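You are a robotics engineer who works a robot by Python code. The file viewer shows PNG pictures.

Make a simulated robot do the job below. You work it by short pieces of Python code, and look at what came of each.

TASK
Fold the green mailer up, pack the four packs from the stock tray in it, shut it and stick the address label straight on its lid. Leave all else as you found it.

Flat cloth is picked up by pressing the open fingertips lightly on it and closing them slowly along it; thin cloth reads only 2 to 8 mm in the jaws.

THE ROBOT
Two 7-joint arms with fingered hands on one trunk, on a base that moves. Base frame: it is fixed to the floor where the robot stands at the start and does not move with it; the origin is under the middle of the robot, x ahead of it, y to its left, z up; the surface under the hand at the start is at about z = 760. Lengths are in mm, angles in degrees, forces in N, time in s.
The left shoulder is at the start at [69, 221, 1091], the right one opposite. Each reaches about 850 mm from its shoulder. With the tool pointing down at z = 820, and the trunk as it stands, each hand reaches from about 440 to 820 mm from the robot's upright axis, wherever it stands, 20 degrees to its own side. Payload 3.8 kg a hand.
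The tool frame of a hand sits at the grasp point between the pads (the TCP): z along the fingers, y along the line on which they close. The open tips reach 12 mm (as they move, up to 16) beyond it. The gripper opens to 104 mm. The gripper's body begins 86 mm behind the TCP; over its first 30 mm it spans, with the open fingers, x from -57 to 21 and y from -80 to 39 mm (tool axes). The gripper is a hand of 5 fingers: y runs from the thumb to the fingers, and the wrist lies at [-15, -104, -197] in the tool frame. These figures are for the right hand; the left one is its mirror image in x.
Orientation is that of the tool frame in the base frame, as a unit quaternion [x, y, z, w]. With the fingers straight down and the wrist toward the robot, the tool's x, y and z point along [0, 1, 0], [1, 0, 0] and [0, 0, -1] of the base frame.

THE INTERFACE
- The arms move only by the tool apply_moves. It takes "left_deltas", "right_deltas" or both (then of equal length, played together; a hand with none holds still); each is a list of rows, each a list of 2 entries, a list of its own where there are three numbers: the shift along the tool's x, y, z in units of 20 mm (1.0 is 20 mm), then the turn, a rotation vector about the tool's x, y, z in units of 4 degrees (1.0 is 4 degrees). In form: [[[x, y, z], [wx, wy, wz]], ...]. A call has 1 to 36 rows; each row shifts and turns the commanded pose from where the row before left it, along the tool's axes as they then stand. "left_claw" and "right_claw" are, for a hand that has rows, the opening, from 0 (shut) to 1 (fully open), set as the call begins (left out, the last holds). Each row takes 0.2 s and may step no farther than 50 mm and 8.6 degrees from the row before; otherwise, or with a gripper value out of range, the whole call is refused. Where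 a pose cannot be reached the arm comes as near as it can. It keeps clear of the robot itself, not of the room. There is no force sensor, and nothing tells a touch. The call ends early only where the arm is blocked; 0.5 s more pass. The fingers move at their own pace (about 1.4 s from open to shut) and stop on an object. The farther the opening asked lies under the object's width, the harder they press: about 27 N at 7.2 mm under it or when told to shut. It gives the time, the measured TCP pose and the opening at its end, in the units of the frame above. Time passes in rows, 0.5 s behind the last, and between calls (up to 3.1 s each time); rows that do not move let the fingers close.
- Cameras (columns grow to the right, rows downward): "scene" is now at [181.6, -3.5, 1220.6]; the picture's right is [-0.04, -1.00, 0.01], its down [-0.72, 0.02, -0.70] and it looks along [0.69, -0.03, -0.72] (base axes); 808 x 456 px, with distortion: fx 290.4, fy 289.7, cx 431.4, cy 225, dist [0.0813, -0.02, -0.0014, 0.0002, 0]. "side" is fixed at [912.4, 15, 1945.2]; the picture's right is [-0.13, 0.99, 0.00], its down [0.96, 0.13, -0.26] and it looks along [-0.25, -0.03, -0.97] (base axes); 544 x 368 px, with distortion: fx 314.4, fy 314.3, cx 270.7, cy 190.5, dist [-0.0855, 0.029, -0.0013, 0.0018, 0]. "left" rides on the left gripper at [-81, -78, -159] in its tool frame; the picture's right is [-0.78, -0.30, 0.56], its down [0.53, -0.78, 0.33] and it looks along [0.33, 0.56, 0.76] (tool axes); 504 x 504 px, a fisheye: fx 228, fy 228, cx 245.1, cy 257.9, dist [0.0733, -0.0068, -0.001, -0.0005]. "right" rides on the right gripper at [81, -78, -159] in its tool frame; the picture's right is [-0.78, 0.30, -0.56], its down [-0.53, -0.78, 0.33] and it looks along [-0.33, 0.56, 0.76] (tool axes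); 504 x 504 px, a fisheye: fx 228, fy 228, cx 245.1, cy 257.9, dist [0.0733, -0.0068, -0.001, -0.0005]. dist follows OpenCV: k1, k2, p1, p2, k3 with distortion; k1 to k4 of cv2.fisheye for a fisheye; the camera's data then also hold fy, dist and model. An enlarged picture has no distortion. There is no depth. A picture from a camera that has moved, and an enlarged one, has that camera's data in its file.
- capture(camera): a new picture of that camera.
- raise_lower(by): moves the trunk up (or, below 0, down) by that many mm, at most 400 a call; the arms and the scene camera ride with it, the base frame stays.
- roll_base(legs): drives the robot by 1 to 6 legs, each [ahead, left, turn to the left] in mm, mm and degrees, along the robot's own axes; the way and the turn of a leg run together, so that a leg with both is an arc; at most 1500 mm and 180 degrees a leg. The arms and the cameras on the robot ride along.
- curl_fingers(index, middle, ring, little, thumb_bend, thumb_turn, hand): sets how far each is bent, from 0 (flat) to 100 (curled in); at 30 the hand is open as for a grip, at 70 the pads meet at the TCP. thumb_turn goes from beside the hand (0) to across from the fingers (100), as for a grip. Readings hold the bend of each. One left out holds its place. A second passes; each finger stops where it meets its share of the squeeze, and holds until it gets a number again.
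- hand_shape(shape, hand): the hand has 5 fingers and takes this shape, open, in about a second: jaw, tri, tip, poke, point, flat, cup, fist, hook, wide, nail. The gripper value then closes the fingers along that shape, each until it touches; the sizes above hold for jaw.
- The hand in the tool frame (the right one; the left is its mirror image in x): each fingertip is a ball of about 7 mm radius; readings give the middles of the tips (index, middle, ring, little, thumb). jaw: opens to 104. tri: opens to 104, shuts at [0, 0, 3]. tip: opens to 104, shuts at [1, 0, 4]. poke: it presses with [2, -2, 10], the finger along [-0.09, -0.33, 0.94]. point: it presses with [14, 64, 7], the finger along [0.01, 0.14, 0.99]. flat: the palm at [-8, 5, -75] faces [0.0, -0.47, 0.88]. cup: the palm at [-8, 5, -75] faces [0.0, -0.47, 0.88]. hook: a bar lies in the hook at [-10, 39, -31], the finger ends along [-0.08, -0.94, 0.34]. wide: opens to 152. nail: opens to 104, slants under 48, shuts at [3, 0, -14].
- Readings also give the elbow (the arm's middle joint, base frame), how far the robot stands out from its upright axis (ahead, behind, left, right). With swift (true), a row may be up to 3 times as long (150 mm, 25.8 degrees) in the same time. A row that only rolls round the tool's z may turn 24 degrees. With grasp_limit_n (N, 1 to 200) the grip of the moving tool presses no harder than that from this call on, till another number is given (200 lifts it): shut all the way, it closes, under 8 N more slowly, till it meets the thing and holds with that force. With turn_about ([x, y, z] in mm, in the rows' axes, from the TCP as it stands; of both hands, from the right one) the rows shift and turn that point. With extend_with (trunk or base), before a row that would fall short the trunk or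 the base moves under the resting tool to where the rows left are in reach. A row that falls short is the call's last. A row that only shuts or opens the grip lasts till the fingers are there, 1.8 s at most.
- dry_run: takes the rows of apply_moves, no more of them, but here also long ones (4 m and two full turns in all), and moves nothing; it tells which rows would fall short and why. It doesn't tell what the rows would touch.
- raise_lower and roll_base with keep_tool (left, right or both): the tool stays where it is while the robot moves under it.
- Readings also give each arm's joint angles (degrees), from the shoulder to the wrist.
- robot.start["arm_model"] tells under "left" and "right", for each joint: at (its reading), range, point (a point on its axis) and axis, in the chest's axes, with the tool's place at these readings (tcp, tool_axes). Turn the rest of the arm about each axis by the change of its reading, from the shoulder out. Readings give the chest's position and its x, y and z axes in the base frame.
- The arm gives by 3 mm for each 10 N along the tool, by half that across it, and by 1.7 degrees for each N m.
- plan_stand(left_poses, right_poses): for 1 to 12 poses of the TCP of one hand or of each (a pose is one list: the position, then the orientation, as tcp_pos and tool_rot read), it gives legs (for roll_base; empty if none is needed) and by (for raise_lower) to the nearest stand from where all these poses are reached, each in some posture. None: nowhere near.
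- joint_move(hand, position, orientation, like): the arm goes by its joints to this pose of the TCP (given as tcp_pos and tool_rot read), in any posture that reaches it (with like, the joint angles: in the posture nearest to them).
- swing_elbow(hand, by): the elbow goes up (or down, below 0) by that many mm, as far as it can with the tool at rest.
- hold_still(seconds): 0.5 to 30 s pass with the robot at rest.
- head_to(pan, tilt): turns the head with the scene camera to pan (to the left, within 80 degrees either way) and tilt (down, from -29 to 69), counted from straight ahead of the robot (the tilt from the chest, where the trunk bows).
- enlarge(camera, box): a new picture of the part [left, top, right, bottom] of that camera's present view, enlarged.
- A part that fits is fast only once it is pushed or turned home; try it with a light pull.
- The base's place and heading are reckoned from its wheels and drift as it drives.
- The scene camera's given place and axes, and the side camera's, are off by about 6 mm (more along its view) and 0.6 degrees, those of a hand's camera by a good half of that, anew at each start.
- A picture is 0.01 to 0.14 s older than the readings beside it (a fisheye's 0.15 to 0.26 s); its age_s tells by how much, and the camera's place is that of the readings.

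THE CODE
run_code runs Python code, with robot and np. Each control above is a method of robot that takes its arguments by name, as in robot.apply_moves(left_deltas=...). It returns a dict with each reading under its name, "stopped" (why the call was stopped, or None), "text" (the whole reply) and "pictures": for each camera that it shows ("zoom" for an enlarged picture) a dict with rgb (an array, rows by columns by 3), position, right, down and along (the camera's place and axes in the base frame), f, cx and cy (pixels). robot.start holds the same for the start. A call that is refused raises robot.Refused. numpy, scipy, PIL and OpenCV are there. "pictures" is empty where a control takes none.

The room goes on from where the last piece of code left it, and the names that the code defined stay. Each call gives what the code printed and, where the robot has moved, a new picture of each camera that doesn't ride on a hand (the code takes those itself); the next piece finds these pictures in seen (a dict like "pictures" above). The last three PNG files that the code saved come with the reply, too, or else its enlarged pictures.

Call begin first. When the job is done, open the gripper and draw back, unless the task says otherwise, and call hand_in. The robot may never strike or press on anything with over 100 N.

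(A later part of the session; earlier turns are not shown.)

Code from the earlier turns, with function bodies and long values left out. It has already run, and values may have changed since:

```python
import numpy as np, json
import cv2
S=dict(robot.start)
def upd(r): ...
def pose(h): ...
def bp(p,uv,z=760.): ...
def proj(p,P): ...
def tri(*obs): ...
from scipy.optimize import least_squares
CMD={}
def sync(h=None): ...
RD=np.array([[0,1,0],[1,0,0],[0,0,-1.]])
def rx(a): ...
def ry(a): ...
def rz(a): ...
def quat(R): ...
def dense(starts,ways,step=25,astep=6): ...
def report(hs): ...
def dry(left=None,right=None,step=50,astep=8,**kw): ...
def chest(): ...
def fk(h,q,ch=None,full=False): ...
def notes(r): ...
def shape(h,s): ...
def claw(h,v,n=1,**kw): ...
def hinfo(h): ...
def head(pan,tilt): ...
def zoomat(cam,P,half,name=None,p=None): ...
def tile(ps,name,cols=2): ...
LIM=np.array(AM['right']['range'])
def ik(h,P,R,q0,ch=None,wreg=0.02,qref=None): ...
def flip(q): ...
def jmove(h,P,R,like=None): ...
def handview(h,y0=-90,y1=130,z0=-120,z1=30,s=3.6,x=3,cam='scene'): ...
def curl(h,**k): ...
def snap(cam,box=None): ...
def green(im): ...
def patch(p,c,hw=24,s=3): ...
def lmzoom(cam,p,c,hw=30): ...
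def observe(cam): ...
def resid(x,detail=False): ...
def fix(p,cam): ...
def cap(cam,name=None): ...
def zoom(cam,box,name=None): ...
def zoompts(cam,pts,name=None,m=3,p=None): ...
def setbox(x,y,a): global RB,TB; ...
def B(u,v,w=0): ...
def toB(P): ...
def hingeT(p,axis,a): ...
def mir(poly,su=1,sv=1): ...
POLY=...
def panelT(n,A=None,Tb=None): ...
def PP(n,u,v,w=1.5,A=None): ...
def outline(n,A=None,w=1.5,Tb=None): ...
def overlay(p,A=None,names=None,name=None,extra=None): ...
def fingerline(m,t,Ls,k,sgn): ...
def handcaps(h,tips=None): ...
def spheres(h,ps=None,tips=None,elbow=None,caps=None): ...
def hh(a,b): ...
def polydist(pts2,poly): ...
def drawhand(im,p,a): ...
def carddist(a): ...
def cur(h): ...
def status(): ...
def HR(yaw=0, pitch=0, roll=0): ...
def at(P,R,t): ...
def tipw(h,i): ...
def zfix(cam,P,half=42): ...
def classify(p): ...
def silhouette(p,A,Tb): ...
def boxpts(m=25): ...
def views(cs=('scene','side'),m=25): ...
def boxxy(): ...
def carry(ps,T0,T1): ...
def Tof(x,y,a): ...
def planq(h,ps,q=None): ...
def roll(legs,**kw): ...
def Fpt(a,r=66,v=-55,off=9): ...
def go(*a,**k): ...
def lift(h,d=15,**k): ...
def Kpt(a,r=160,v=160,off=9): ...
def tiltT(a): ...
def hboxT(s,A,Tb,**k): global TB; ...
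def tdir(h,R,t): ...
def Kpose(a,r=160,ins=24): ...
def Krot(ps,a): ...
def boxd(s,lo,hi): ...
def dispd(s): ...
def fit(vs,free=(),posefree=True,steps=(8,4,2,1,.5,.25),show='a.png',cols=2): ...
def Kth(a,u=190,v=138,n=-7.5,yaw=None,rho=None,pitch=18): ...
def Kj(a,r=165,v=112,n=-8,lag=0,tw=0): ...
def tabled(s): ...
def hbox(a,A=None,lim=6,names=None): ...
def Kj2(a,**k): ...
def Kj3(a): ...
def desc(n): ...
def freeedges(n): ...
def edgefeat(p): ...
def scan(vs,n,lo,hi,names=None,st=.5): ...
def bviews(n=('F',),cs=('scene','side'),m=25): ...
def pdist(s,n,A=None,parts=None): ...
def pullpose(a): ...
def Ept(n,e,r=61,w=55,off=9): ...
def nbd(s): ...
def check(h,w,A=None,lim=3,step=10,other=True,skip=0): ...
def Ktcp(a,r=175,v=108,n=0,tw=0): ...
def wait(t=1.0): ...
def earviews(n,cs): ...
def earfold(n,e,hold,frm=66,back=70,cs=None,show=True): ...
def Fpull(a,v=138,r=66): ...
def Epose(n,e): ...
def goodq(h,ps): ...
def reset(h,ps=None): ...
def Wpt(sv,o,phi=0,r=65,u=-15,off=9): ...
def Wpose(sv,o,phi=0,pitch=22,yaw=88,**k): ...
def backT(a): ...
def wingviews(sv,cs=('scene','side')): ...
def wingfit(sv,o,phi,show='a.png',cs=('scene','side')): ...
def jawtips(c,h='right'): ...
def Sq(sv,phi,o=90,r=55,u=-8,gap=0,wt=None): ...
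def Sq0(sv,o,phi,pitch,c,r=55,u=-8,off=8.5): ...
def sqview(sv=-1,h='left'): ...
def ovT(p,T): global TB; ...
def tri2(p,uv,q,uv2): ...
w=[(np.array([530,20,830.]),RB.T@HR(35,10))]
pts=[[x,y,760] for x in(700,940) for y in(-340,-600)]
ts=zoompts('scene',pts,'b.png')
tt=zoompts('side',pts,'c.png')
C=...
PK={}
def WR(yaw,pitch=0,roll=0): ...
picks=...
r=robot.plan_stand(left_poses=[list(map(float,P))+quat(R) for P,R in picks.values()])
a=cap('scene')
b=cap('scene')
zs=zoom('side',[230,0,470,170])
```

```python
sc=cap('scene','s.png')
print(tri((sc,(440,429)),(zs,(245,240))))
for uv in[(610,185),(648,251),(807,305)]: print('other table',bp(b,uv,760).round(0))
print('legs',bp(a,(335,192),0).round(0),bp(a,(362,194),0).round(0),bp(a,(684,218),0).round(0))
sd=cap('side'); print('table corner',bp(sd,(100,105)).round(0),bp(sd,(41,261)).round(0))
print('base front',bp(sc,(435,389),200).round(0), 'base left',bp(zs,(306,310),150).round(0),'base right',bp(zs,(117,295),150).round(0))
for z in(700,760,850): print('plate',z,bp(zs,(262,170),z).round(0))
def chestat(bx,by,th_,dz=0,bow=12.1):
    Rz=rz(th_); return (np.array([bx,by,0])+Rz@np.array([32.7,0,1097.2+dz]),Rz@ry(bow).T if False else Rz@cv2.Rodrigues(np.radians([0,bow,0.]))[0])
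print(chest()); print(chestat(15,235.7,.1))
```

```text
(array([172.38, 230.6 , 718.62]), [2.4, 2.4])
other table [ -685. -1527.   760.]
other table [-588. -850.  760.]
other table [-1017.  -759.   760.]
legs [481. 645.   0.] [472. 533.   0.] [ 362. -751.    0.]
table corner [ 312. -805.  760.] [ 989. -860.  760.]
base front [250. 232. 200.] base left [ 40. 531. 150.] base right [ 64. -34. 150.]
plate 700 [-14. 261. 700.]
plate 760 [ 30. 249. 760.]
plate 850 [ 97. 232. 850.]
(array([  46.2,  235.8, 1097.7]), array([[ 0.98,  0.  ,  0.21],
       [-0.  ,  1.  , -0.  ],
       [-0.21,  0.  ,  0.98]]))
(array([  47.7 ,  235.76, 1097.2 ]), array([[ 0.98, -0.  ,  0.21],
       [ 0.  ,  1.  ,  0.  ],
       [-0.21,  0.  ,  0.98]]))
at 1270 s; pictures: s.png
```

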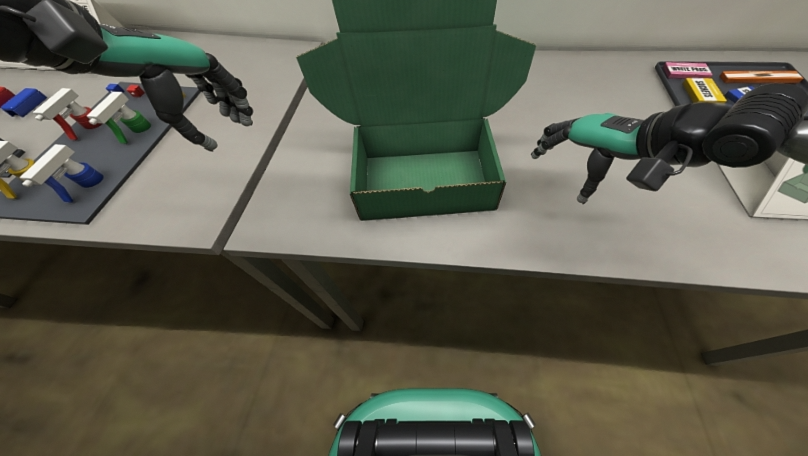

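```python
def armsph(h,q,ch=None,tips=None):
    P,R,pts=fk(h,q,ch,full=True); N,C_,Rr=spheres(h,(P,R),caps=handcaps(h,tips),elbow=pts[3])
    up=[pts[1]+(pts[3]-pts[1])*t for t in np.linspace(0,1,10)]
    return N+['upper']*10,np.vstack([C_,up]),np.concatenate([Rr,[70,70,60,55,50,45,45,50,60,65]])
def sweep(h,ps,ch,tips=None):
    out=[]
    for q3 in(-90,-70,-50,-30,-10,10):
        def f(q):
            p,r=fk(h,q,ch); return np.concatenate([p-ps[0],np.degrees(cv2.Rodrigues(r.T@ps[1])[0].ravel())*4,[(q[2]-q3)*2]])
        best=None
        for q0 in([70,45,q3,90,80,-70,0],[80,30,q3,70,100,-70,-60],[70,30,q3,90,40,-90,60]):
            s=least_squares(f,q0,bounds=(LIM[:,0]+3,LIM[:,1]-3),max_nfev=50)
            if best is None or s.cost<best.cost: best=s
            if s.cost<1: break
        if best.cost<2: 
            a=armsph(h,best.x,ch,tips); out.append((np.round(best.x).astype(int).tolist(),int(fk(h,best.x,ch,True)[2][3][2]),carddist(a)))
    return out
ch=chestat(95,-280,-60,100)
for n,ps in picks.items():
    print(n)
    for o in sweep('left',ps,ch,jawtips(.6,'left')): print('   ',o)
ch=chestat(20,250,-60,100)
for n,ps in [('flat',(B(12,-65,14),HR(-90))),('flat2',(B(12,65,14),HR(-90))),('long',(B(-40,0,14),HR(0)))]:
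    print(n)
    for o in sweep('left',ps,ch,jawtips(.6,'left')): print('   ',o)
```

```text
pink
    ([71, 76, -90, 67, 55, -38, 70], 1138, (63.5, 'fore'))
    ([56, 76, -70, 67, 52, -40, 67], 1124, (61.9, 'fore'))
    ([42, 73, -50, 67, 48, -43, 63], 1107, (59.9, 'fore'))
    ([30, 69, -30, 67, 43, -47, 57], 1082, (56.7, 'fore'))
    ([22, 60, -10, 67, 34, -53, 49], 1045, (50.4, 'fore'))
    ([22, 46, 10, 67, 21, -58, 35], 996, (36.8, 'fore'))
orange
    ([77, 57, -90, 58, 49, -52, 80], 1112, (12.8, 'fore'))
    ([66, 56, -70, 58, 41, -55, 75], 1087, (-3.8, 'fore'))
    ([56, 52, -50, 58, 32, -59, 69], 1060, (-24.8, 'fore'))
    ([48, 46, -30, 58, 21, -62, 62], 1031, (-34.2, 'fore'))
    ([44, 36, -10, 58, 8, -65, 52], 1001, (-30.4, 'fore'))
    ([44, 25, 10, 58, -8, -65, 40], 980, (-33.1, 'fore'))
blue
    ([70, 80, -90, 80, 115, -24, -37], 1148, (41.3, 'cam'))
    ([53, 80, -70, 80, 110, -27, -34], 1136, (41.3, 'cam'))
    ([37, 78, -50, 80, 104, -30, -32], 1122, (41.3, 'cam'))
    ([22, 74, -30, 80, 96, -35, -31], 1099, (40.4, 'fore'))
    ([13, 64, -10, 80, 84, -44, -31], 1058, (37.4, 'fore'))
    ([13, 46, 10, 80, 66, -59, -36], 991, (28.2, 'fore'))
yellow
    ([68, 79, -90, 58, 149, -48, -89], 1141, (105.9, 'fore'))
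    ([52, 79, -70, 58, 142, -49, -86], 1131, (105.7, 'fore'))
    ([38, 77, -50, 58, 134, -51, -83], 1118, (104.9, 'fore'))
    ([26, 73, -30, 58, 123, -55, -79], 1099, (103.2, 'fore'))
    ([18, 66, -10, 58, 108, -61, -76], 1069, (98.6, 'fore'))
    ([18, 54, 10, 58, 87, -71, -74], 1027, (87.8, 'fore'))
flat
    ([52, 105, -90, 109, 154, -12, -84], 1225, (452.4, 'mid0'))
    ([27, 106, -70, 109, 8, 11, 67], 1244, (452.4, 'mid0'))
    ([-1, 111, -50, 109, 49, 16, 32], 1268, (452.4, 'mid0'))
flat2
    ([28, 115, -90, 106, 38, 29, 30], 1279, (578.8, 'mid0'))
    ([-4, 117, -70, 106, 61, 39, 16], 1290, (578.8, 'mid0'))
    ([-62, 140, -50, 106, 99, 75, 8], 1229, (529.3, 'upper'))
long
    ([43, 103, -90, 137, 12, -68, 138], 1219, (455.4, 'cam'))
    ([21, 104, -70, 137, 13, -67, 143], 1232, (455.4, 'cam'))
    ([-1, 107, -50, 137, 13, -66, 149], 1247, (455.4, 'cam'))
    ([-28, 120, -30, 137, 14, -62, 165], 1275, (455.4, 'cam'))
at 1270 s; pictures: none, as the robot has not moved
```

```python
po=(np.array([879.5,-492,778]),WR(-6))
for st in[(95,-280,-60,100),(95,-220,-60,100),(100,-250,-70,150),(105,-220,-75,130),(90,-300,-50,180)]:
    ch=chestat(*st); print(st)
    for o in sweep('left',po,ch,jawtips(.6,'left'))[:4]: print('   ',o)
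ch=chestat(15,236,0,130)
for n,ps in [('flat',(B(12,-65,14),HR(-90))),('flat2',(B(12,65,14),HR(-90))),('long',(B(-40,45,14),HR(0)))]:
    print(n)
    for o in sweep('left',ps,ch,jawtips(.6,'left')): print('   ',o)
```

```text
(95, -280, -60, 100)
    ([76, 64, -90, 65, 48, -48, 79], 1121, (19.6, 'fore'))
    ([63, 63, -70, 65, 43, -52, 74], 1098, (8.0, 'fore'))
    ([51, 60, -50, 65, 36, -56, 68], 1072, (-3.9, 'fore'))
    ([41, 54, -30, 65, 28, -59, 61], 1040, (-13.2, 'fore'))
(95, -220, -60, 100)
    ([78, 53, -90, 52, 51, -49, 75], 1108, (10.4, 'fore'))
    ([68, 52, -70, 52, 41, -53, 70], 1084, (-0.9, 'fore'))
    ([59, 48, -50, 52, 31, -57, 65], 1058, (-11.4, 'fore'))
    ([52, 42, -30, 52, 20, -60, 57], 1031, (-18.1, 'fore'))
(100, -250, -70, 150)
    ([66, 70, -90, 61, 49, -41, 87], 1163, (40.1, 'fore'))
    ([53, 69, -70, 61, 44, -44, 82], 1146, (31.6, 'fore'))
    ([40, 66, -50, 61, 39, -47, 77], 1126, (19.4, 'fore'))
    ([30, 61, -30, 61, 32, -51, 71], 1099, (2.1, 'fore'))
(105, -220, -75, 130)
    ([66, 76, -90, 65, 50, -43, 88], 1160, (42.1, 'fore'))
    ([52, 75, -70, 65, 47, -45, 85], 1146, (35.8, 'fore'))
    ([38, 73, -50, 65, 43, -48, 81], 1129, (26.8, 'fore'))
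    ([26, 68, -30, 65, 37, -52, 76], 1105, (13.5, 'fore'))
(90, -300, -50, 180)
    ([72, 37, -90, 33, 51, -37, 68], 1141, (11.9, 'fore'))
    ([65, 36, -70, 33, 39, -40, 63], 1125, (2.5, 'fore'))
    ([60, 33, -50, 33, 27, -43, 57], 1109, (-7.6, 'fore'))
    ([55, 29, -30, 33, 14, -44, 50], 1095, (-17.7, 'fore'))
flat
    ([76, 9, -90, 48, 107, -47, -62], 1091, (452.4, 'mid0'))
    ([67, 8, -70, 48, 87, -55, -60], 1060, (452.4, 'mid0'))
    ([59, 3, -50, 48, 69, -63, -62], 1034, (452.4, 'mid0'))
    ([53, -4, -30, 48, 50, -70, -67], 1017, (452.4, 'mid0'))
    ([50, -13, -10, 48, 31, -76, -74], 1013, (452.4, 'mid0'))
flat2
    ([76, 30, -90, 64, 112, -48, -69], 1100, (578.8, 'mid0'))
    ([65, 29, -70, 64, 95, -57, -66], 1063, (578.8, 'mid0'))
    ([55, 23, -50, 64, 79, -66, -67], 1027, (578.8, 'mid0'))
    ([47, 14, -30, 64, 62, -76, -70], 997, (578.8, 'mid0'))
    ([42, 2, -10, 64, 43, -85, -77], 981, (578.8, 'mid0'))
    ([42, -11, 10, 64, 22, -92, -88], 985, (578.8, 'mid0'))
long
    ([66, 32, -90, 99, 18, -71, 87], 1063, (499.5, 'cam'))
    ([49, 30, -70, 99, 9, -74, 73], 1010, (499.5, 'cam'))
    ([32, 21, -50, 99, -2, -75, 58], 962, (499.5, 'cam'))
    ([18, 4, -30, 99, -15, -72, 37], 930, (499.5, 'cam'))
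at 1270 s; pictures: none, as the robot has not moved
```

```python
head(0,45)
wr=[(np.array([500,-40,900.]),WR(25,10))]
go(right=wr)
r=upd(robot.raise_lower(by=130)); sync(); print(notes(r),S['chest position'],S['chest axes'],S['trunk travel left (down, up)']); report(['left','right'])
def base(): return np.array(S['robot x, y, heading'],float)
def chest_for(bx,by,th_):
    c,C=chest(); b=base(); D=rz(th_-b[2]); return (np.array([bx,by,0])+D@(c-np.array([b[0],b[1],0])),D@C)
SA=(120,-220,-75)
ch=chest_for(*SA)
picks['orange']=(np.array([879.5,-495,778]),WR(-12))
for n,ps in picks.items():
    print(n)
    for o in sweep('left',ps,ch,jawtips(.6,'left'))[:4]: print('   ',o)
```

```text
right at [498.5 -38.4 901.2] err [-1.5  1.6  1.2] aerr 0.2 w 92.7 q [81.0, 93.7, -71.8, 129.4, 77.2, -41.0, 16.6]
[] [5.2, 235.3, 1232.3] [[0.998, -0.0023, -0.0637], [0.0023, 1.0, 0.0], [0.0637, -0.0002, 0.998]] [-304.0, 152.0]
left at [ 519.8  519.7 1060.3] err [0. 0. 0.] aerr 0.0 w 41.5 q [48.6, 67.7, -32.7, 109.8, 74.9, -71.8, 7.2]
right at [ 499.5  -40.9 1028.1] err [0. 0. 0.] aerr 0.0 w 92.7 q [49.0, 84.2, -47.9, 120.4, 75.4, -43.8, 13.8]
pink
    ([52, 80, -90, 62, 55, -33, 83], 1177, (76.3, 'fore'))
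    ([36, 80, -70, 62, 53, -35, 81], 1168, (75.3, 'fore'))
    ([21, 78, -50, 62, 50, -37, 78], 1156, (74.0, 'fore'))
    ([8, 74, -30, 62, 46, -40, 73], 1139, (71.6, 'fore'))
orange
    ([59, 69, -90, 57, 52, -39, 81], 1154, (39.6, 'fore'))
    ([46, 68, -70, 57, 47, -43, 77], 1137, (32.1, 'fore'))
    ([35, 65, -50, 57, 41, -46, 72], 1117, (22.4, 'fore'))
    ([25, 60, -30, 57, 33, -50, 65], 1091, (9.0, 'fore'))
blue
    ([52, 84, -90, 75, 131, -14, -42], 1189, (41.3, 'cam'))
    ([34, 83, -70, 75, 124, -16, -38], 1182, (41.3, 'cam'))
    ([17, 82, -50, 75, 117, -18, -34], 1174, (41.3, 'cam'))
    ([1, 79, -30, 75, 108, -21, -30], 1159, (41.3, 'cam'))
yellow
    ([44, 84, -90, 55, -8, 40, 82], 1183, (106.2, 'cam'))
    ([12, 82, -50, 55, 160, -41, -93], 1170, (106.2, 'cam'))
    ([-2, 79, -30, 55, 150, -42, -88], 1159, (106.2, 'cam'))
    ([-11, 74, -10, 55, 134, -46, -82], 1137, (106.2, 'cam'))
at 1275 s; pictures: scene, side
```

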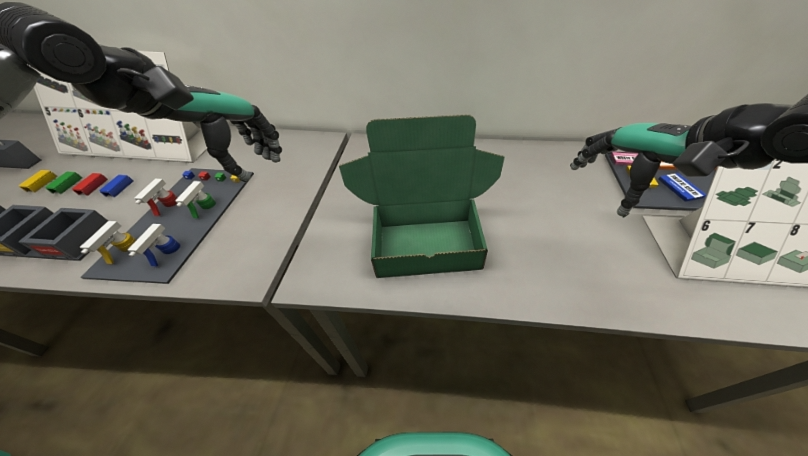

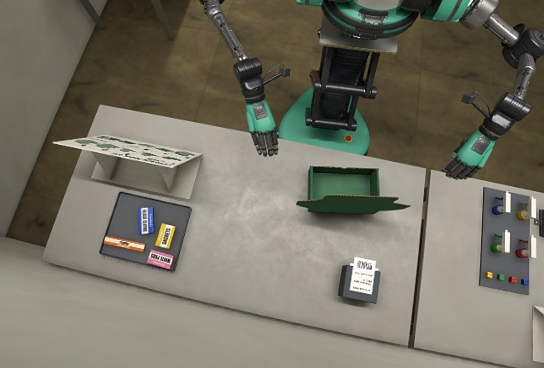

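```python
def RW(x,y,z,yaw=0,pitch=0,b=None):
    b=base() if b is None else b; return (np.array([b[0],b[1],0])+rz(b[2])@np.array([x,y,z],float),WR(b[2]+yaw,pitch))
def boxmin(s):
    return min(float(np.min(pdist(n,s))) if not isinstance(pdist(n,s),tuple) else pdist(n,s)[0] for n in POLY)
TR=RW(330,560,1140,0)
w=[RW(470,380,1130,-15),TR]
q=None
for ps in w: q,el,e=planq('left',ps,q); print(np.round(q),el.round(0),round(e,1))
go(left=w,step=30)
```

```text
[ 50.  87. -28. 109.  89. -71.   7.] [  86.  747. 1227.] 0.0
[ 71. 122. -60. 107. 113. -60. -13.] [ -73.  717. 1296.] 0.0
left at [ 343.   795.  1141.8] err [-1.02 -1.28  1.8 ] aerr 0.3 w 41.5 q [60.4, 126.4, -56.0, 106.8, 119.9, -54.2, -17.0]
at 1278 s; pictures: scene, side
```

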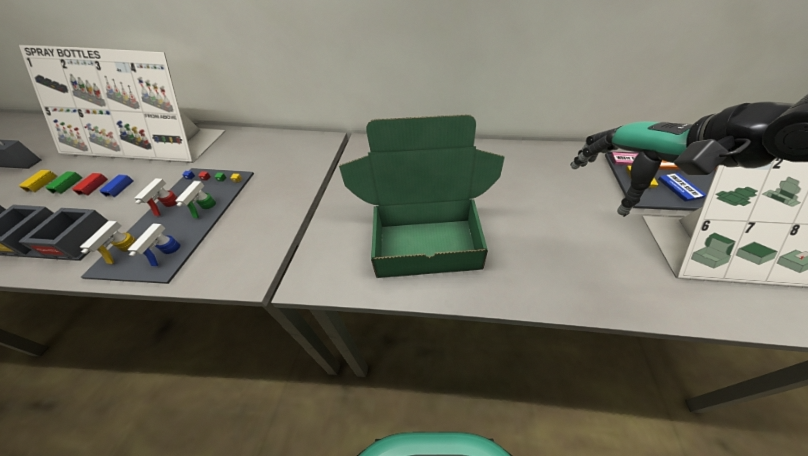

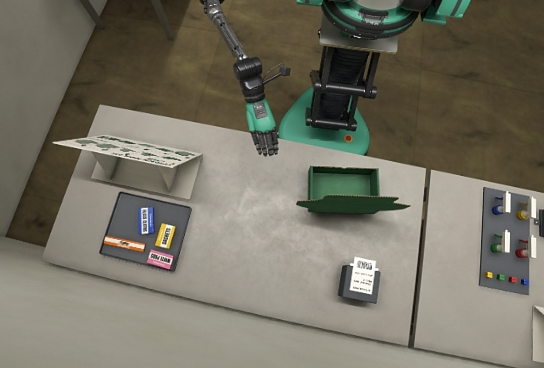

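```python
def armnow(h):
    N,C_,Rr=spheres(h,elbow=S[h+'_elbow']); P,R,pts=fk(h,S[h+'_joint angles'],full=True)
    up=[pts[1]+(np.array(S[h+'_elbow'])-pts[1])*t for t in np.linspace(0,1,10)]
    return N+['upper']*10,np.vstack([C_,up]),np.concatenate([Rr,[70,70,60,55,50,45,45,50,60,65]])
def roomd(s): return dict(card=carddist(s)[0],box=round(min(pdist(s,n) for n in POLY)),disp=dispd(s)[0],nb=nbd(s)[0],table=tabled(s)[0])
def basecheck(b1,n=12):
    b0=base(); res={}
    for h in('left','right'):
        N,C_,Rr=armnow(h)
        for t in np.linspace(0,1,n):
            b=b0+(np.array(b1)-b0)*t; C2=(C_-[b0[0],b0[1],0])@rz(b[2]-b0[2]).T+[b[0],b[1],0]
            for k,v in roomd((N,C2,Rr)).items(): res[k]=min(res.get(k,1e4),v)
    return res
def turn(th_,lim=35):
    b=base(); c=basecheck([b[0],b[1],th_]); print('turn',c); assert min(c.values())>lim
    roll([[0,0,float(th_-b[2])]])
def drive(x,y,lim=35):
    b=base(); c=basecheck([x,y,b[2]]); print('drive',c); assert min(c.values())>lim
    d=rz(-b[2])@np.array([x-b[0],y-b[1],0]); roll([[float(d[0]),float(d[1]),0]])
turn(-75)
head(0,45); a=cap('scene'); head(-60,35); b=cap('scene'); head(55,40); c=cap('scene'); tile([a,b,c,cap('left')],'a.png')
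```

```text
turn {'card': 202.3, 'box': 62, 'disp': 313.5, 'nb': 250.3, 'table': 250.2}
None [] [18.2, 238.3, -75.5] [13.3, 246.8, 1232.0]
at 1286 s; pictures: scene, side, a.png
```

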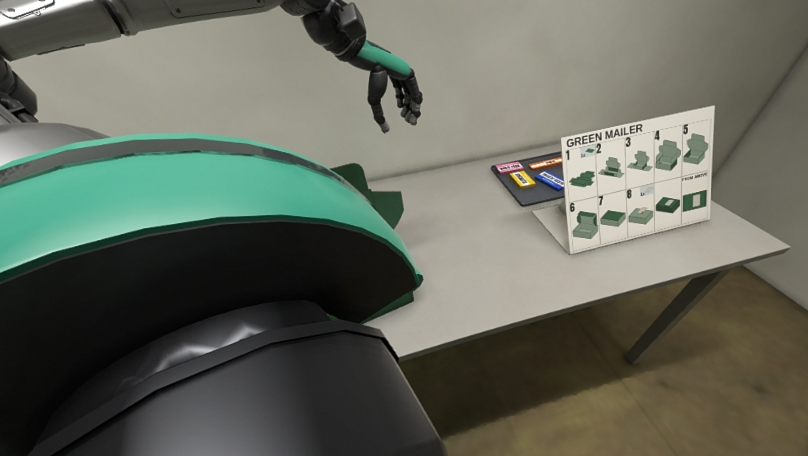

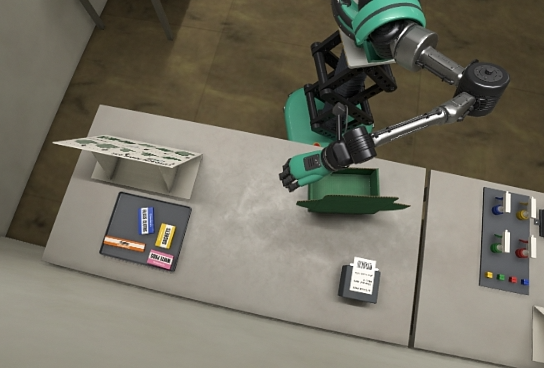

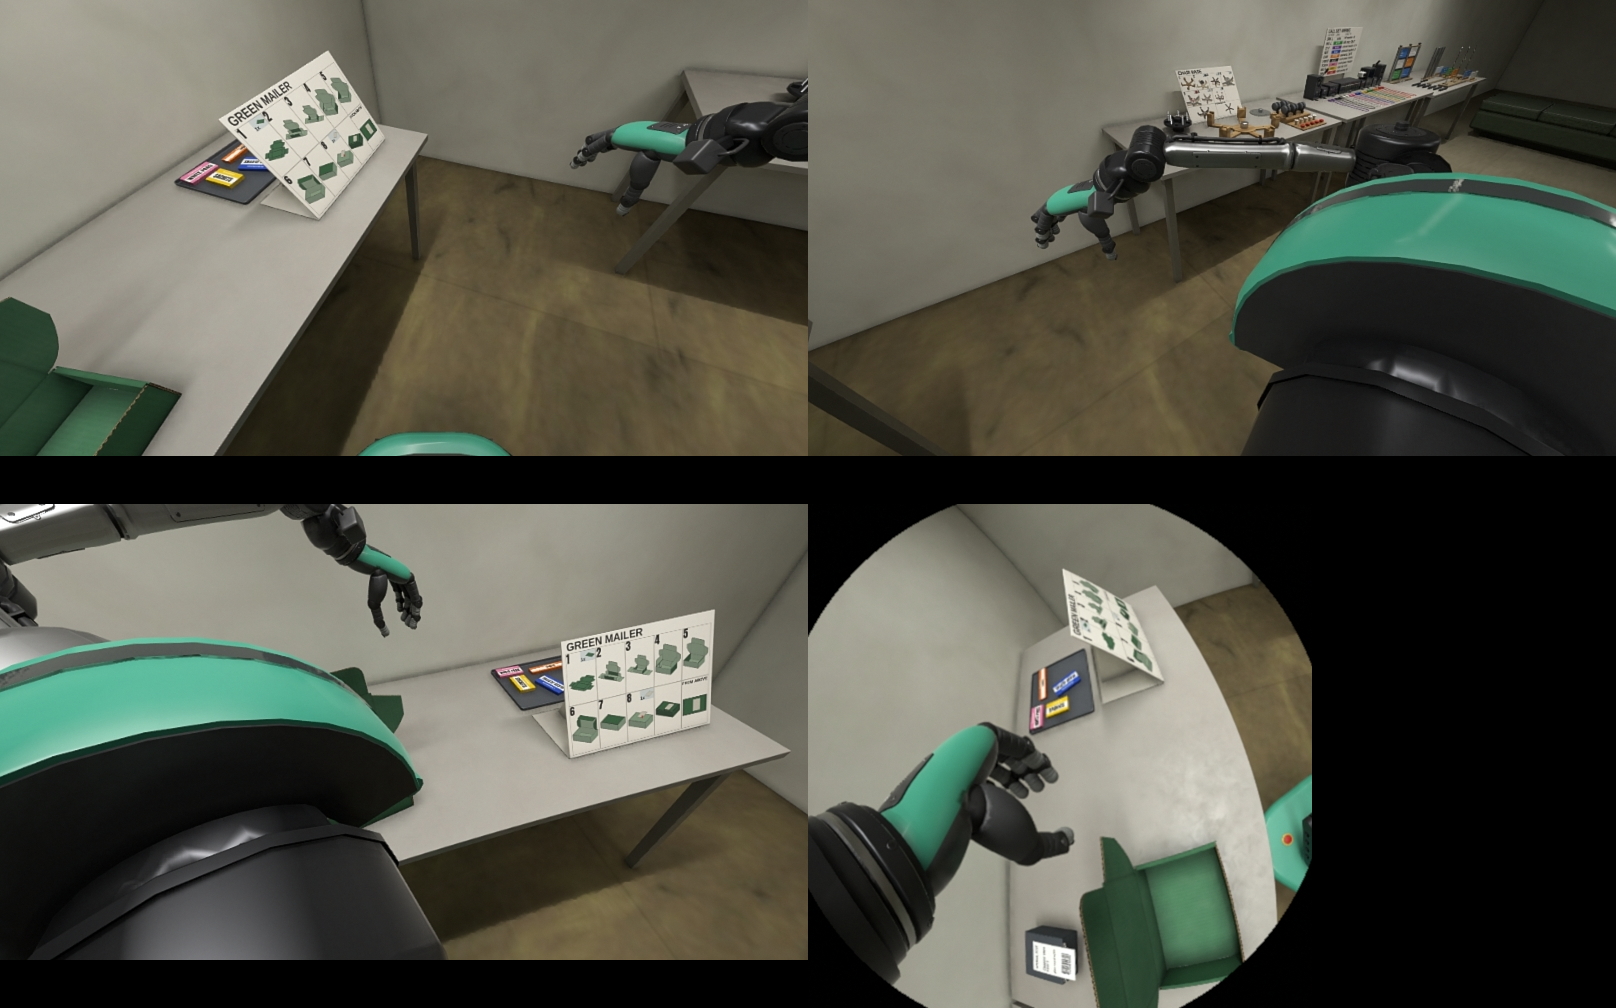

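```python
drive(100,-220)
head(40,35)
sd=cap('side'); z=zoompts('side',[[100,-450,760],[100,0,760],[450,-450,760],[450,0,760]])
tile([z,cap('left'),cap('scene'),cap('right')],'a.png'); report(['left'])
```

```text
drive {'card': 127.0, 'box': 98, 'disp': 396.8, 'nb': 477.0, 'table': 369.8}
None [] [95.7, -225.6, -75.5] [94.9, -211.8, 1232.0]
left at [ 721.5 -397.5 1140.6] err [-0.1  0.5  0.1] aerr 0.0 w 41.5 q [60.4, 126.5, -56.1, 107.0, 119.9, -54.2, -17.0]
at 1292 s; pictures: scene, side, a.png
```

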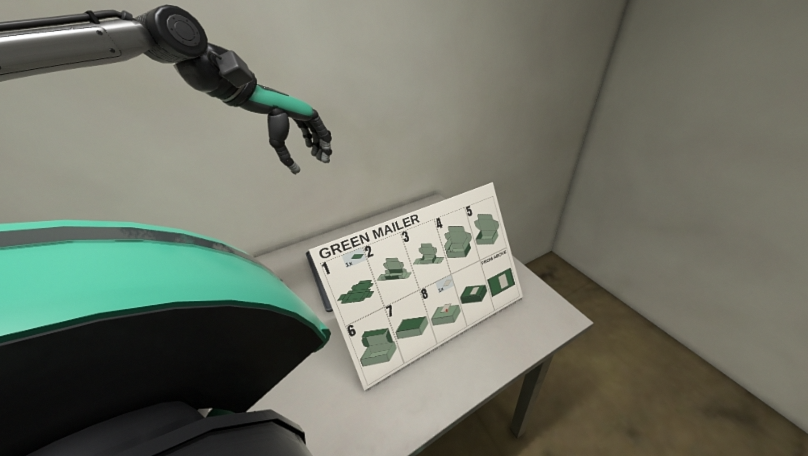

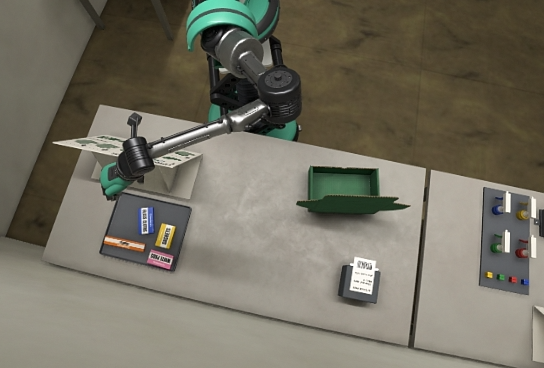

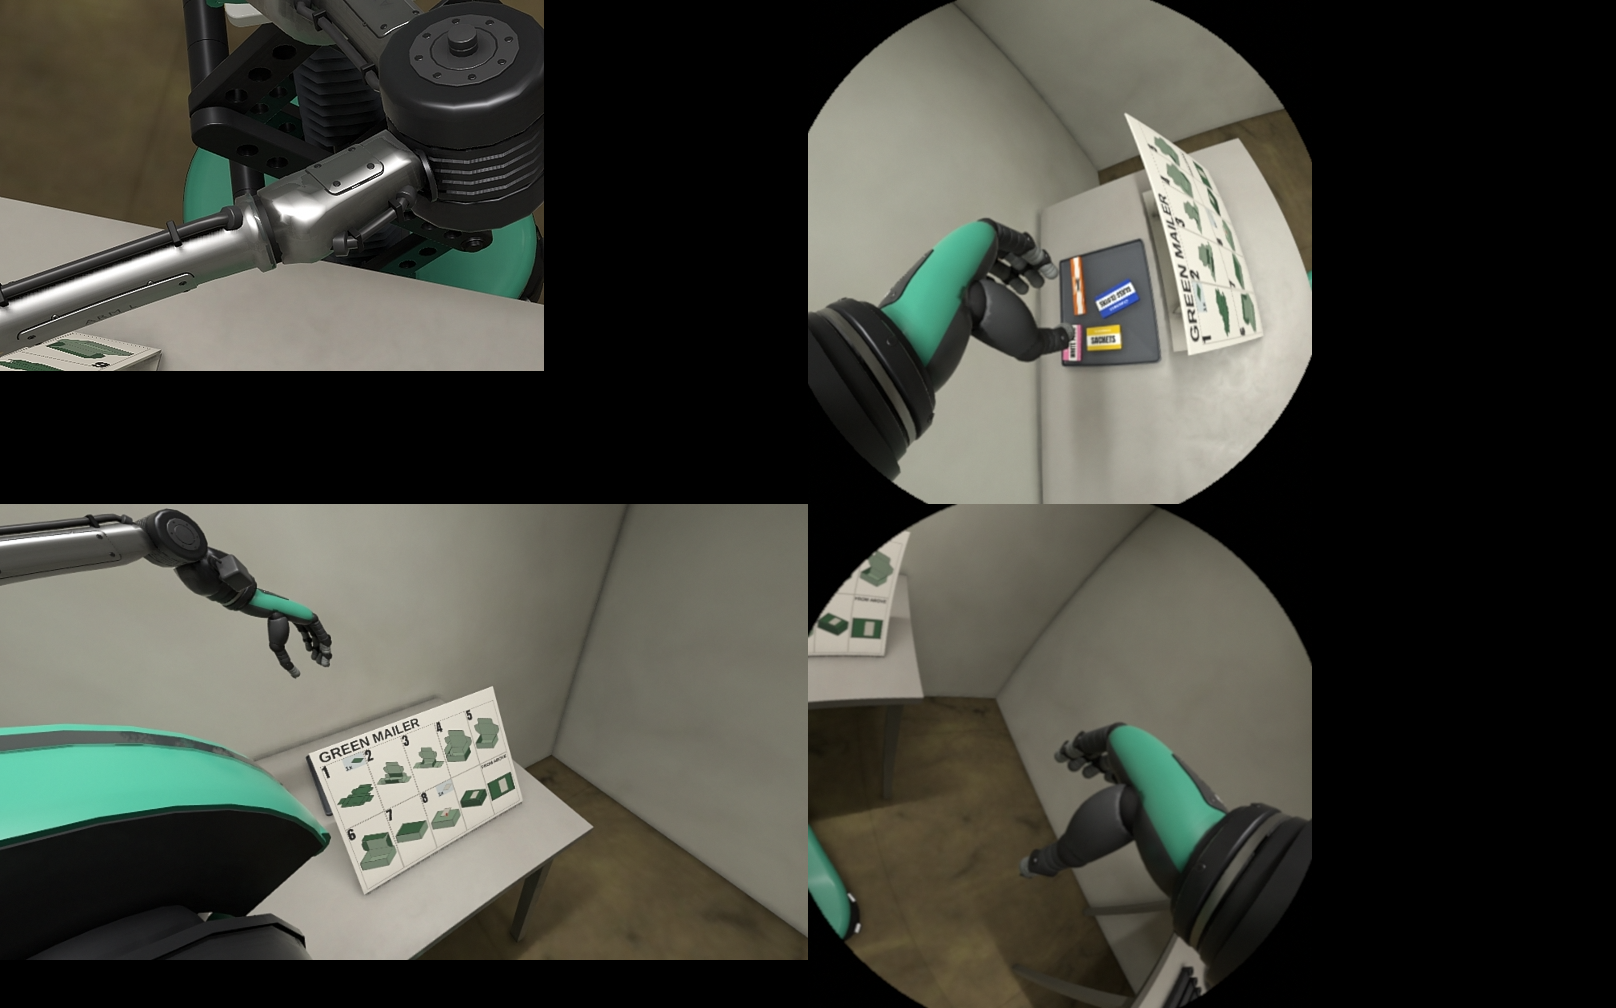

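```python
drive(135,-222)
def armcheck(h,w,tips=None,step=25,verbose=True):
    path=dense({h:CMD[h]},{h:w if isinstance(w,list) else [w]},step,8)[h]; q=None; res={}; em=0
    for ps in path:
        q,el,e=planq(h,ps,q); em=max(em,e); s=armsph(h,q,tips=tips)
        for k,v in roomd(s).items(): res[k]=min(res.get(k,1e4),v)
    if verbose: print('armcheck',res,'ik',round(em,1),np.round(q))
    return res
def cardnow(): print('card now',carddist(armnow('left')),'elbow',S['left_elbow'])
claw('left',.75,n=3)
w=[(np.array([810,-370,1120.]),WR(-80)),(np.array([820,-380,890.]),WR(-85))]
armcheck('left',w); go(left=w,step=25); cardnow()
for n in PK: PK[n]['H']=12.
PK['yellow']['H']=14.
def pkcorners(k,x=None):
    cx,cy,a=x if x is not None else (k['c'][0],k['c'][1],k['yaw'])
    return np.array([np.array([cx,cy,k['c'][2]-dz])+rz(a)@np.array([sx*k['L']/2,sy*k['W']/2,0]) for dz in(0,k['H']) for sx,sy in((1,1),(1,-1),(-1,-1),(-1,1))])
def pkover(p,ks=None):
    im=np.ascontiguousarray(p['rgb']).copy()
    for k in (ks or PK.values()):
        o=pkcorners(k)[:4]; pts=np.concatenate([np.linspace(o[i],o[(i+1)%4],6) for i in range(4)])
        cv2.polylines(im,[np.round(proj(p,pts)*8).astype(np.int32)],True,(0,255,0),1,cv2.LINE_AA,3)
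    return im
wait(.5)
z=zoompts('left',np.vstack([pkcorners(k) for k in PK.values()]),m=12); tile([pkover(z),cap('left')],'a.png')
```

```text
drive {'card': 132.7, 'box': 265, 'disp': 562.0, 'nb': 816.5, 'table': 369.0}
None [] [138.7, -221.5, -75.5] [135.2, -206.5, 1231.5]
armcheck {'card': 74.3, 'box': 228, 'disp': 507.8, 'nb': 811.1, 'table': 118.7} ik 0.0 [ 70. 106. -98.  85. 138. -34. -61.]
left at [ 819.4 -378.3  891.5] err [-0.6  1.7  1.5] aerr 0.3 w 76.4 q [71.3, 106.8, -98.9, 86.0, 135.9, -33.9, -59.1]
card now (74.7, 'cam') elbow [623.2, -67.5, 1248.6]
at 1298 s; pictures: scene, side, a.png
```

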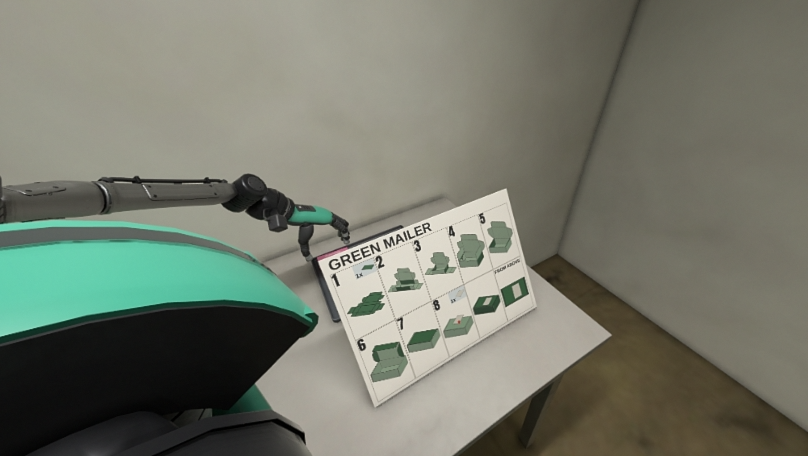

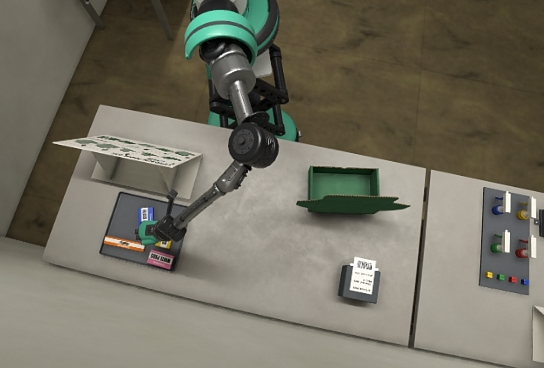

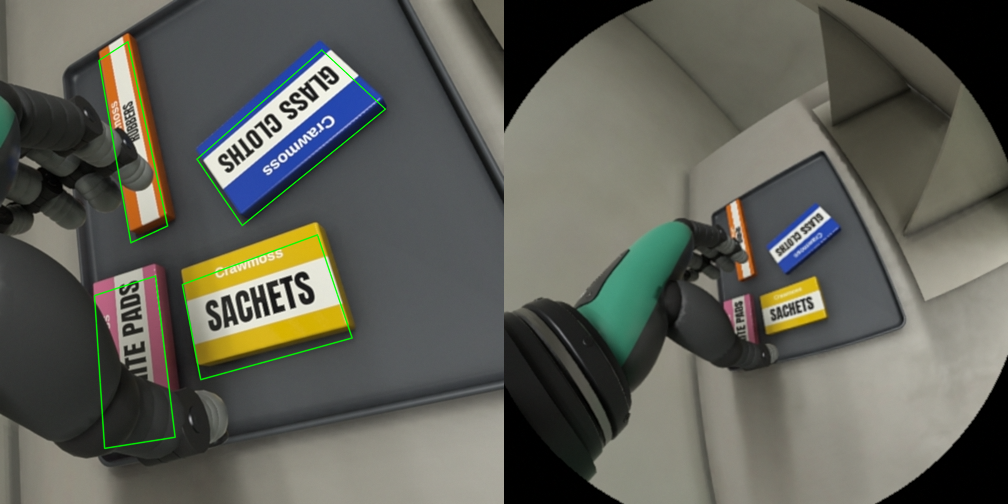

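```python
HUE={'blue':(105,125),'yellow':(19,31),'orange':(6,17),'pink':(158,178)}
def pkmask(p,n):
    hsv=cv2.cvtColor(np.ascontiguousarray(p['rgb']),cv2.COLOR_RGB2HSV); lo,hi=HUE[n]
    m=((hsv[...,0]>=lo)&(hsv[...,0]<=hi)&(hsv[...,1]>(80 if n=='pink' else 130))&(hsv[...,2]>45)).astype(np.uint8)
    m=cv2.morphologyEx(m,cv2.MORPH_OPEN,np.ones((3,3),np.uint8)); k,lab,st,_=cv2.connectedComponentsWithStats(m)
    keep=[i for i in range(1,k) if st[i,4]>.08*st[1:,4].max()]; return np.isin(lab,keep)
def hullmask(pts,shape,S_=8):
    m=np.zeros(shape,np.uint8); cv2.fillConvexPoly(m,cv2.convexHull(np.round(pts*S_).astype(np.int32)),255,cv2.LINE_AA,3); return m/255.
def pkfit(ps,n,free=(0,1,2)):
    k=PK[n]; ps=ps if isinstance(ps,list) else [ps]; G_=[]
    for p in ps:
        ys,xs=np.nonzero(pkmask(p,n)); G_.append(hullmask(np.c_[xs,ys].astype(float),p['rgb'].shape[:2]))
    def cost(x): return sum(np.abs(hullmask(proj(p,pkcorners(k,x)),g.shape)-g).sum() for p,g in zip(ps,G_))
    x=np.array([k['c'][0],k['c'][1],k['yaw']]); c=cost(x)
    for st in(8,4,2,1,.5,.25):
        for it in range(15):
            imp=False
            for i in free:
                for sg in(1,-1):
                    y=x.copy(); y[i]+=sg*st; cc=cost(y)
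                    if cc<c-.5: x,c,imp=y,cc,True
            if not imp: break
    print(n,x.round(1),'shift',(x-[k['c'][0],k['c'][1],k['yaw']]).round(1),'err',round(c/sum(g.sum() for g in G_),3))
    k['c']=np.array([x[0],x[1],k['c'][2]]); k['yaw']=x[2]
for n in('blue','yellow'): pkfit(z,n)
tile([pkover(z)],'a.png',1)
for c in(.35,.5,.6):
    N,C_,Rr=spheres('left',(np.zeros(3),np.eye(3)),caps=handcaps('left',jawtips(c,'left')))
    m=C_[:,2]>-72
    print(c,'half',7.5+52*c,'y',(C_[m,1]-Rr[m]).min().round(1),(C_[m,1]+Rr[m]).max().round(1),'x',(C_[m,0]-Rr[m]).min().round(1),(C_[m,0]+Rr[m]).max().round(1),'all x',(C_[:,0]+Rr).max().round(1),'all y',(C_[:,1]+Rr).max().round(1))
```

```text
blue [ 777.6 -484.7   12.9] shift [-1.5 -8.  -1. ] err 0.025
yellow [ 825.5 -396.4   -6.1] shift [-1.2 -7.5 -1.5] err 0.026
0.35 half 25.7 y -50.0 53.1 x -19.8 51.4 all x 57.0 all y 53.1
0.5 half 33.5 y -53.5 57.1 x -19.8 51.4 all x 57.0 all y 57.1
0.6 half 38.7 y -54.2 58.6 x -19.1 51.4 all x 57.0 all y 58.6
at 1298 s; pictures: a.png
```

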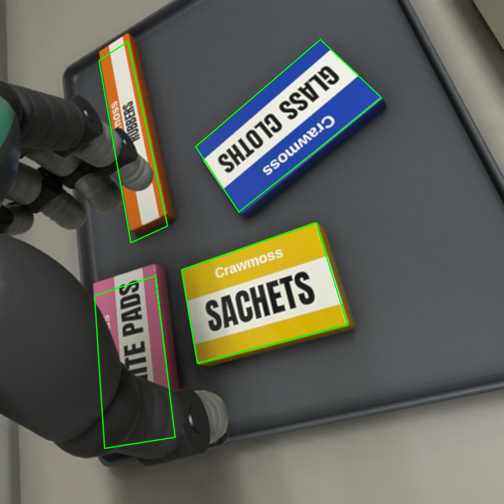

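```python
for n in('pink','orange'): PK[n]['c']=PK[n]['c']+[-1.3,-7.7,0]; PK[n]['yaw']-=1
def gpose(n,z,along=0,dyaw=0):
    k=PK[n]; yaw=k['yaw']-90+dyaw; P=np.array([k['c'][0],k['c'][1],z])+rz(k['yaw'])@np.array([along,0,0]); return P,WR(yaw)
claw('left',.72,n=2)
w=[gpose('blue',815,-3)]
armcheck('left',w+[gpose('blue',775,-3)]); go(left=w,step=20); wait(.5); cardnow()
z=zoompts('left',pkcorners(PK['blue']),m=25); pkfit(z,'blue'); 
zs=zoompts('side',[[x,y,760] for x in(700,940) for y in(-340,-600)])
tile([pkover(z),zs],'a.png'); hinfo('left')
```

```text
armcheck {'card': 20.6, 'box': 231, 'disp': 507.4, 'nb': 834.9, 'table': 3.2} ik 0.0 [ 59.  84. -98.  79. 122. -12. -33.]
left at [ 773.7 -484.4  817.5] err [-0.93  0.92  2.5 ] aerr 0.1 w 72.9 q [61.4, 89.8, -94.8, 85.4, 108.3, -16.8, -20.1]
card now (17.6, 'cam') elbow [649.0, -142.7, 1210.0]
blue [ 777.8 -483.4   13.2] shift [0.2 1.2 0.2] err 0.098
left jaw w 72.9 bend [41.0, 41.0, 41.0, 42.0, 42.0, 99.0] tips [[-6.1, 43.5, 4.0], [11.2, 44.4, 4.6], [28.1, 44.9, 1.3], [42.2, 45.7, -14.6], [-0.1, -46.3, 3.0]]
at 1301 s; pictures: scene, side, a.png
```

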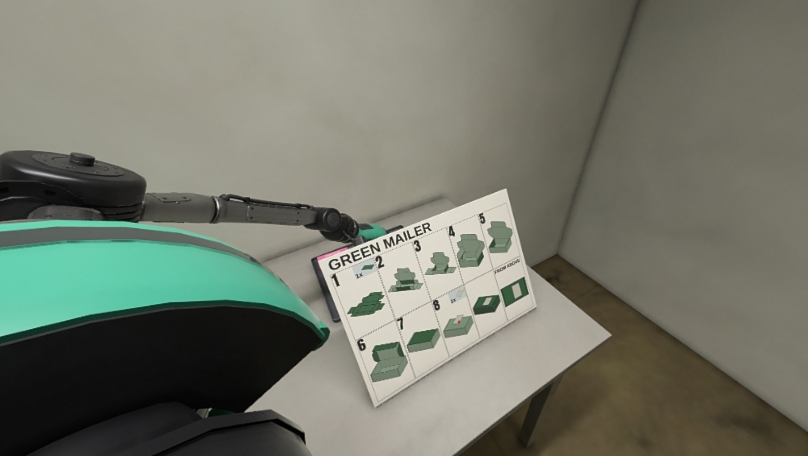

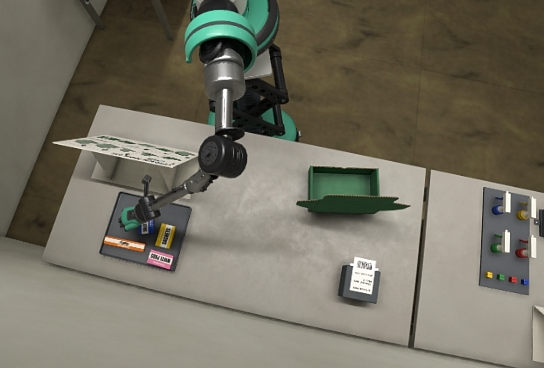

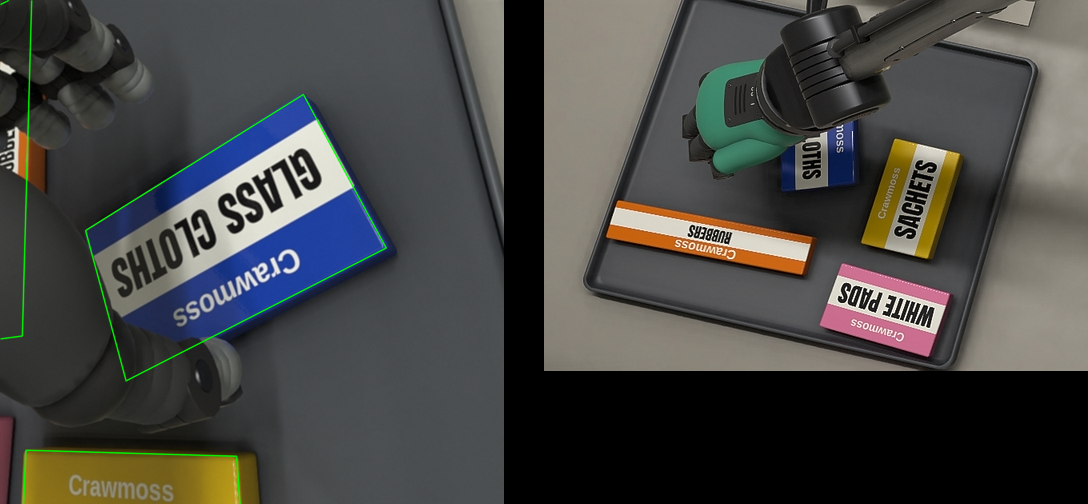

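```python
sync('left')
G=gpose('blue',774.5,-3)
go(left=[gpose('blue',785,-3),G],step=6); cardnow()
claw('left',0,n=6,grasp_limit_n=14); wait(1); hinfo('left'); report(['left'])
Gb=pose('left')
P,R=CMD['left']; go(left=(P+[0,0,20],R),step=5)
z=zoompts('left',pkcorners(PK['blue'])+[0,0,15],m=25,name='z.png'); hinfo('left')
```

```text
left at [ 776.1 -483.4  776. ] err [1.22 0.69 1.5 ] aerr 0.5 w 72.4 q [55.7, 84.1, -94.9, 78.7, 121.8, -11.7, -32.7]
card now (40.4, 'cam') elbow [646.0, -162.8, 1190.6]
left jaw w 50.7 bend [51.0, 51.0, 52.0, 55.0, 52.0, 100.0] tips [[-5.7, 31.2, 4.0], [10.7, 32.4, 4.6], [28.5, 30.9, -0.3], [42.1, 28.6, -12.2], [0.3, -36.0, 3.2]]
left at [ 776.5 -483.3  776.4] err [1.62 0.79 1.9 ] aerr 0.4 w 50.7 q [55.8, 84.2, -94.9, 78.7, 121.8, -11.9, -32.6]
left at [ 776.9 -483.7  793.6] err [ 2.02  0.39 -0.9 ] aerr 0.3 w 50.5 q [58.2, 86.7, -94.9, 81.6, 114.5, -13.9, -25.6]
left jaw w 50.5 bend [51.0, 51.0, 51.0, 55.0, 52.0, 100.0] tips [[-5.7, 31.2, 4.0], [10.7, 32.4, 4.6], [26.3, 32.8, -0.5], [42.1, 28.6, -12.2], [0.3, -36.0, 3.2]]
at 1307 s; pictures: scene, side, z.png
```

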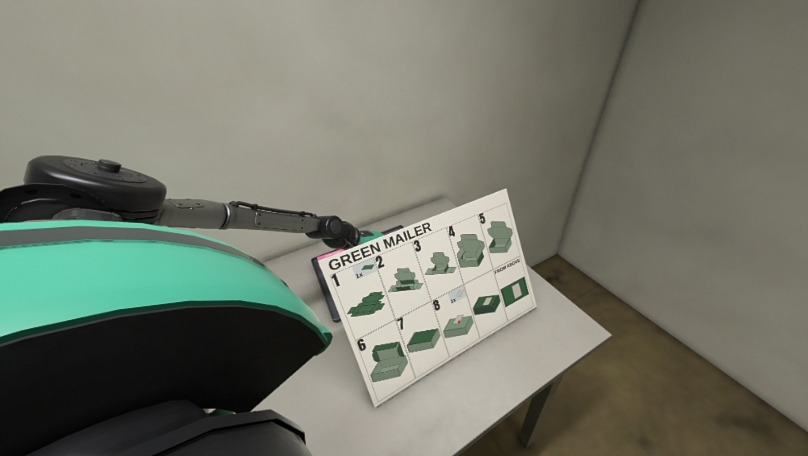

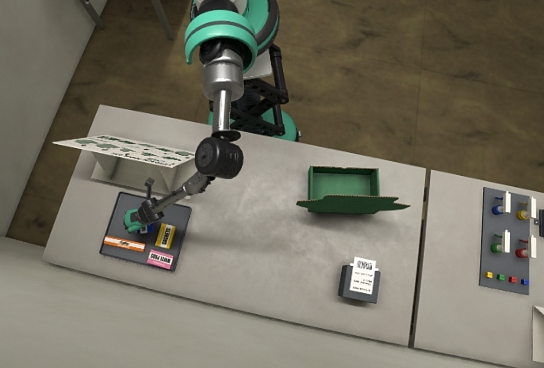

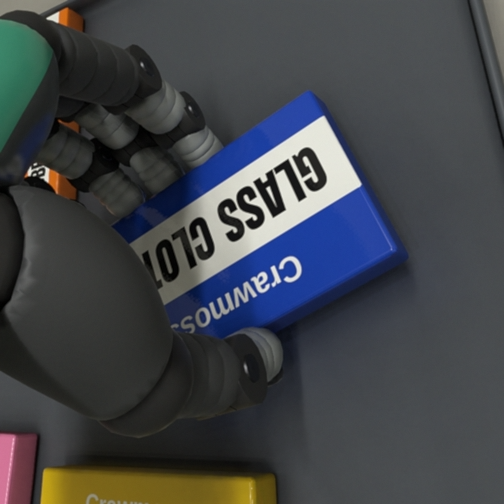

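```python
def held(n,show=True):
    # pack pose in the tool frame from the hand camera
    k=PK[n]; P,R=pose('left'); Tt=HELD[n]; pts=(pkcorners(dict(k,c=np.array([0,0,0.]),yaw=0))@Tt[:3,:3].T+Tt[:3,3])@R.T+P
    z=zoompts('left',pts,m=20); im=np.ascontiguousarray(z['rgb']).copy()
    cv2.polylines(im,[np.round(proj(z,pts[:4])*8).astype(np.int32)],True,(0,255,0),1,cv2.LINE_AA,3)
    return im,z
HELD={}
def sethold(n,G):
    k=PK[n]; Tp=np.eye(4); Tp[:3,:3]=rz(k['yaw']); Tp[:3,3]=k['c']; Tg=np.eye(4); Tg[:3,:3]=G[1]; Tg[:3,3]=G[0]; HELD[n]=np.linalg.inv(Tg)@Tp
sethold('blue',Gb); print(HELD['blue'].round(2))
P,R=CMD['left']
w=[(P+[20,0,12],R),(np.array([830,-440,850.]),WR(-82)),(np.array([830,-380,950.]),WR(-85))]
c=armcheck('left',w); assert c['card']>25
go(left=w,step=14); wait(.5)
im,z=held('blue'); tile([im,cap('left')],'a.png'); hinfo('left')
```

```text
[[ 1.    0.   -0.    1.24]
 [ 0.   -1.    0.01  0.4 ]
 [-0.   -0.01 -1.    0.22]
 [ 0.    0.    0.    1.  ]]
armcheck {'card': 41.9, 'box': 236, 'disp': 516.2, 'nb': 828.7, 'table': 34.7} ik 0.0 [ 63. 110. -85.  87. 135. -40. -55.]
left at [ 830.1 -379.6  947.4] err [ 0.1  0.4 -2.6] aerr 0.5 w 50.1 q [60.4, 110.3, -83.5, 86.9, 136.1, -39.1, -55.7]
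left jaw w 50.1 bend [51.0, 51.0, 51.0, 55.0, 52.0, 100.0] tips [[-5.8, 30.8, 3.7], [10.6, 31.6, 3.0], [27.4, 32.0, 0.7], [42.1, 28.6, -12.2], [0.3, -36.0, 3.2]]
at 1311 s; pictures: scene, side, a.png
```

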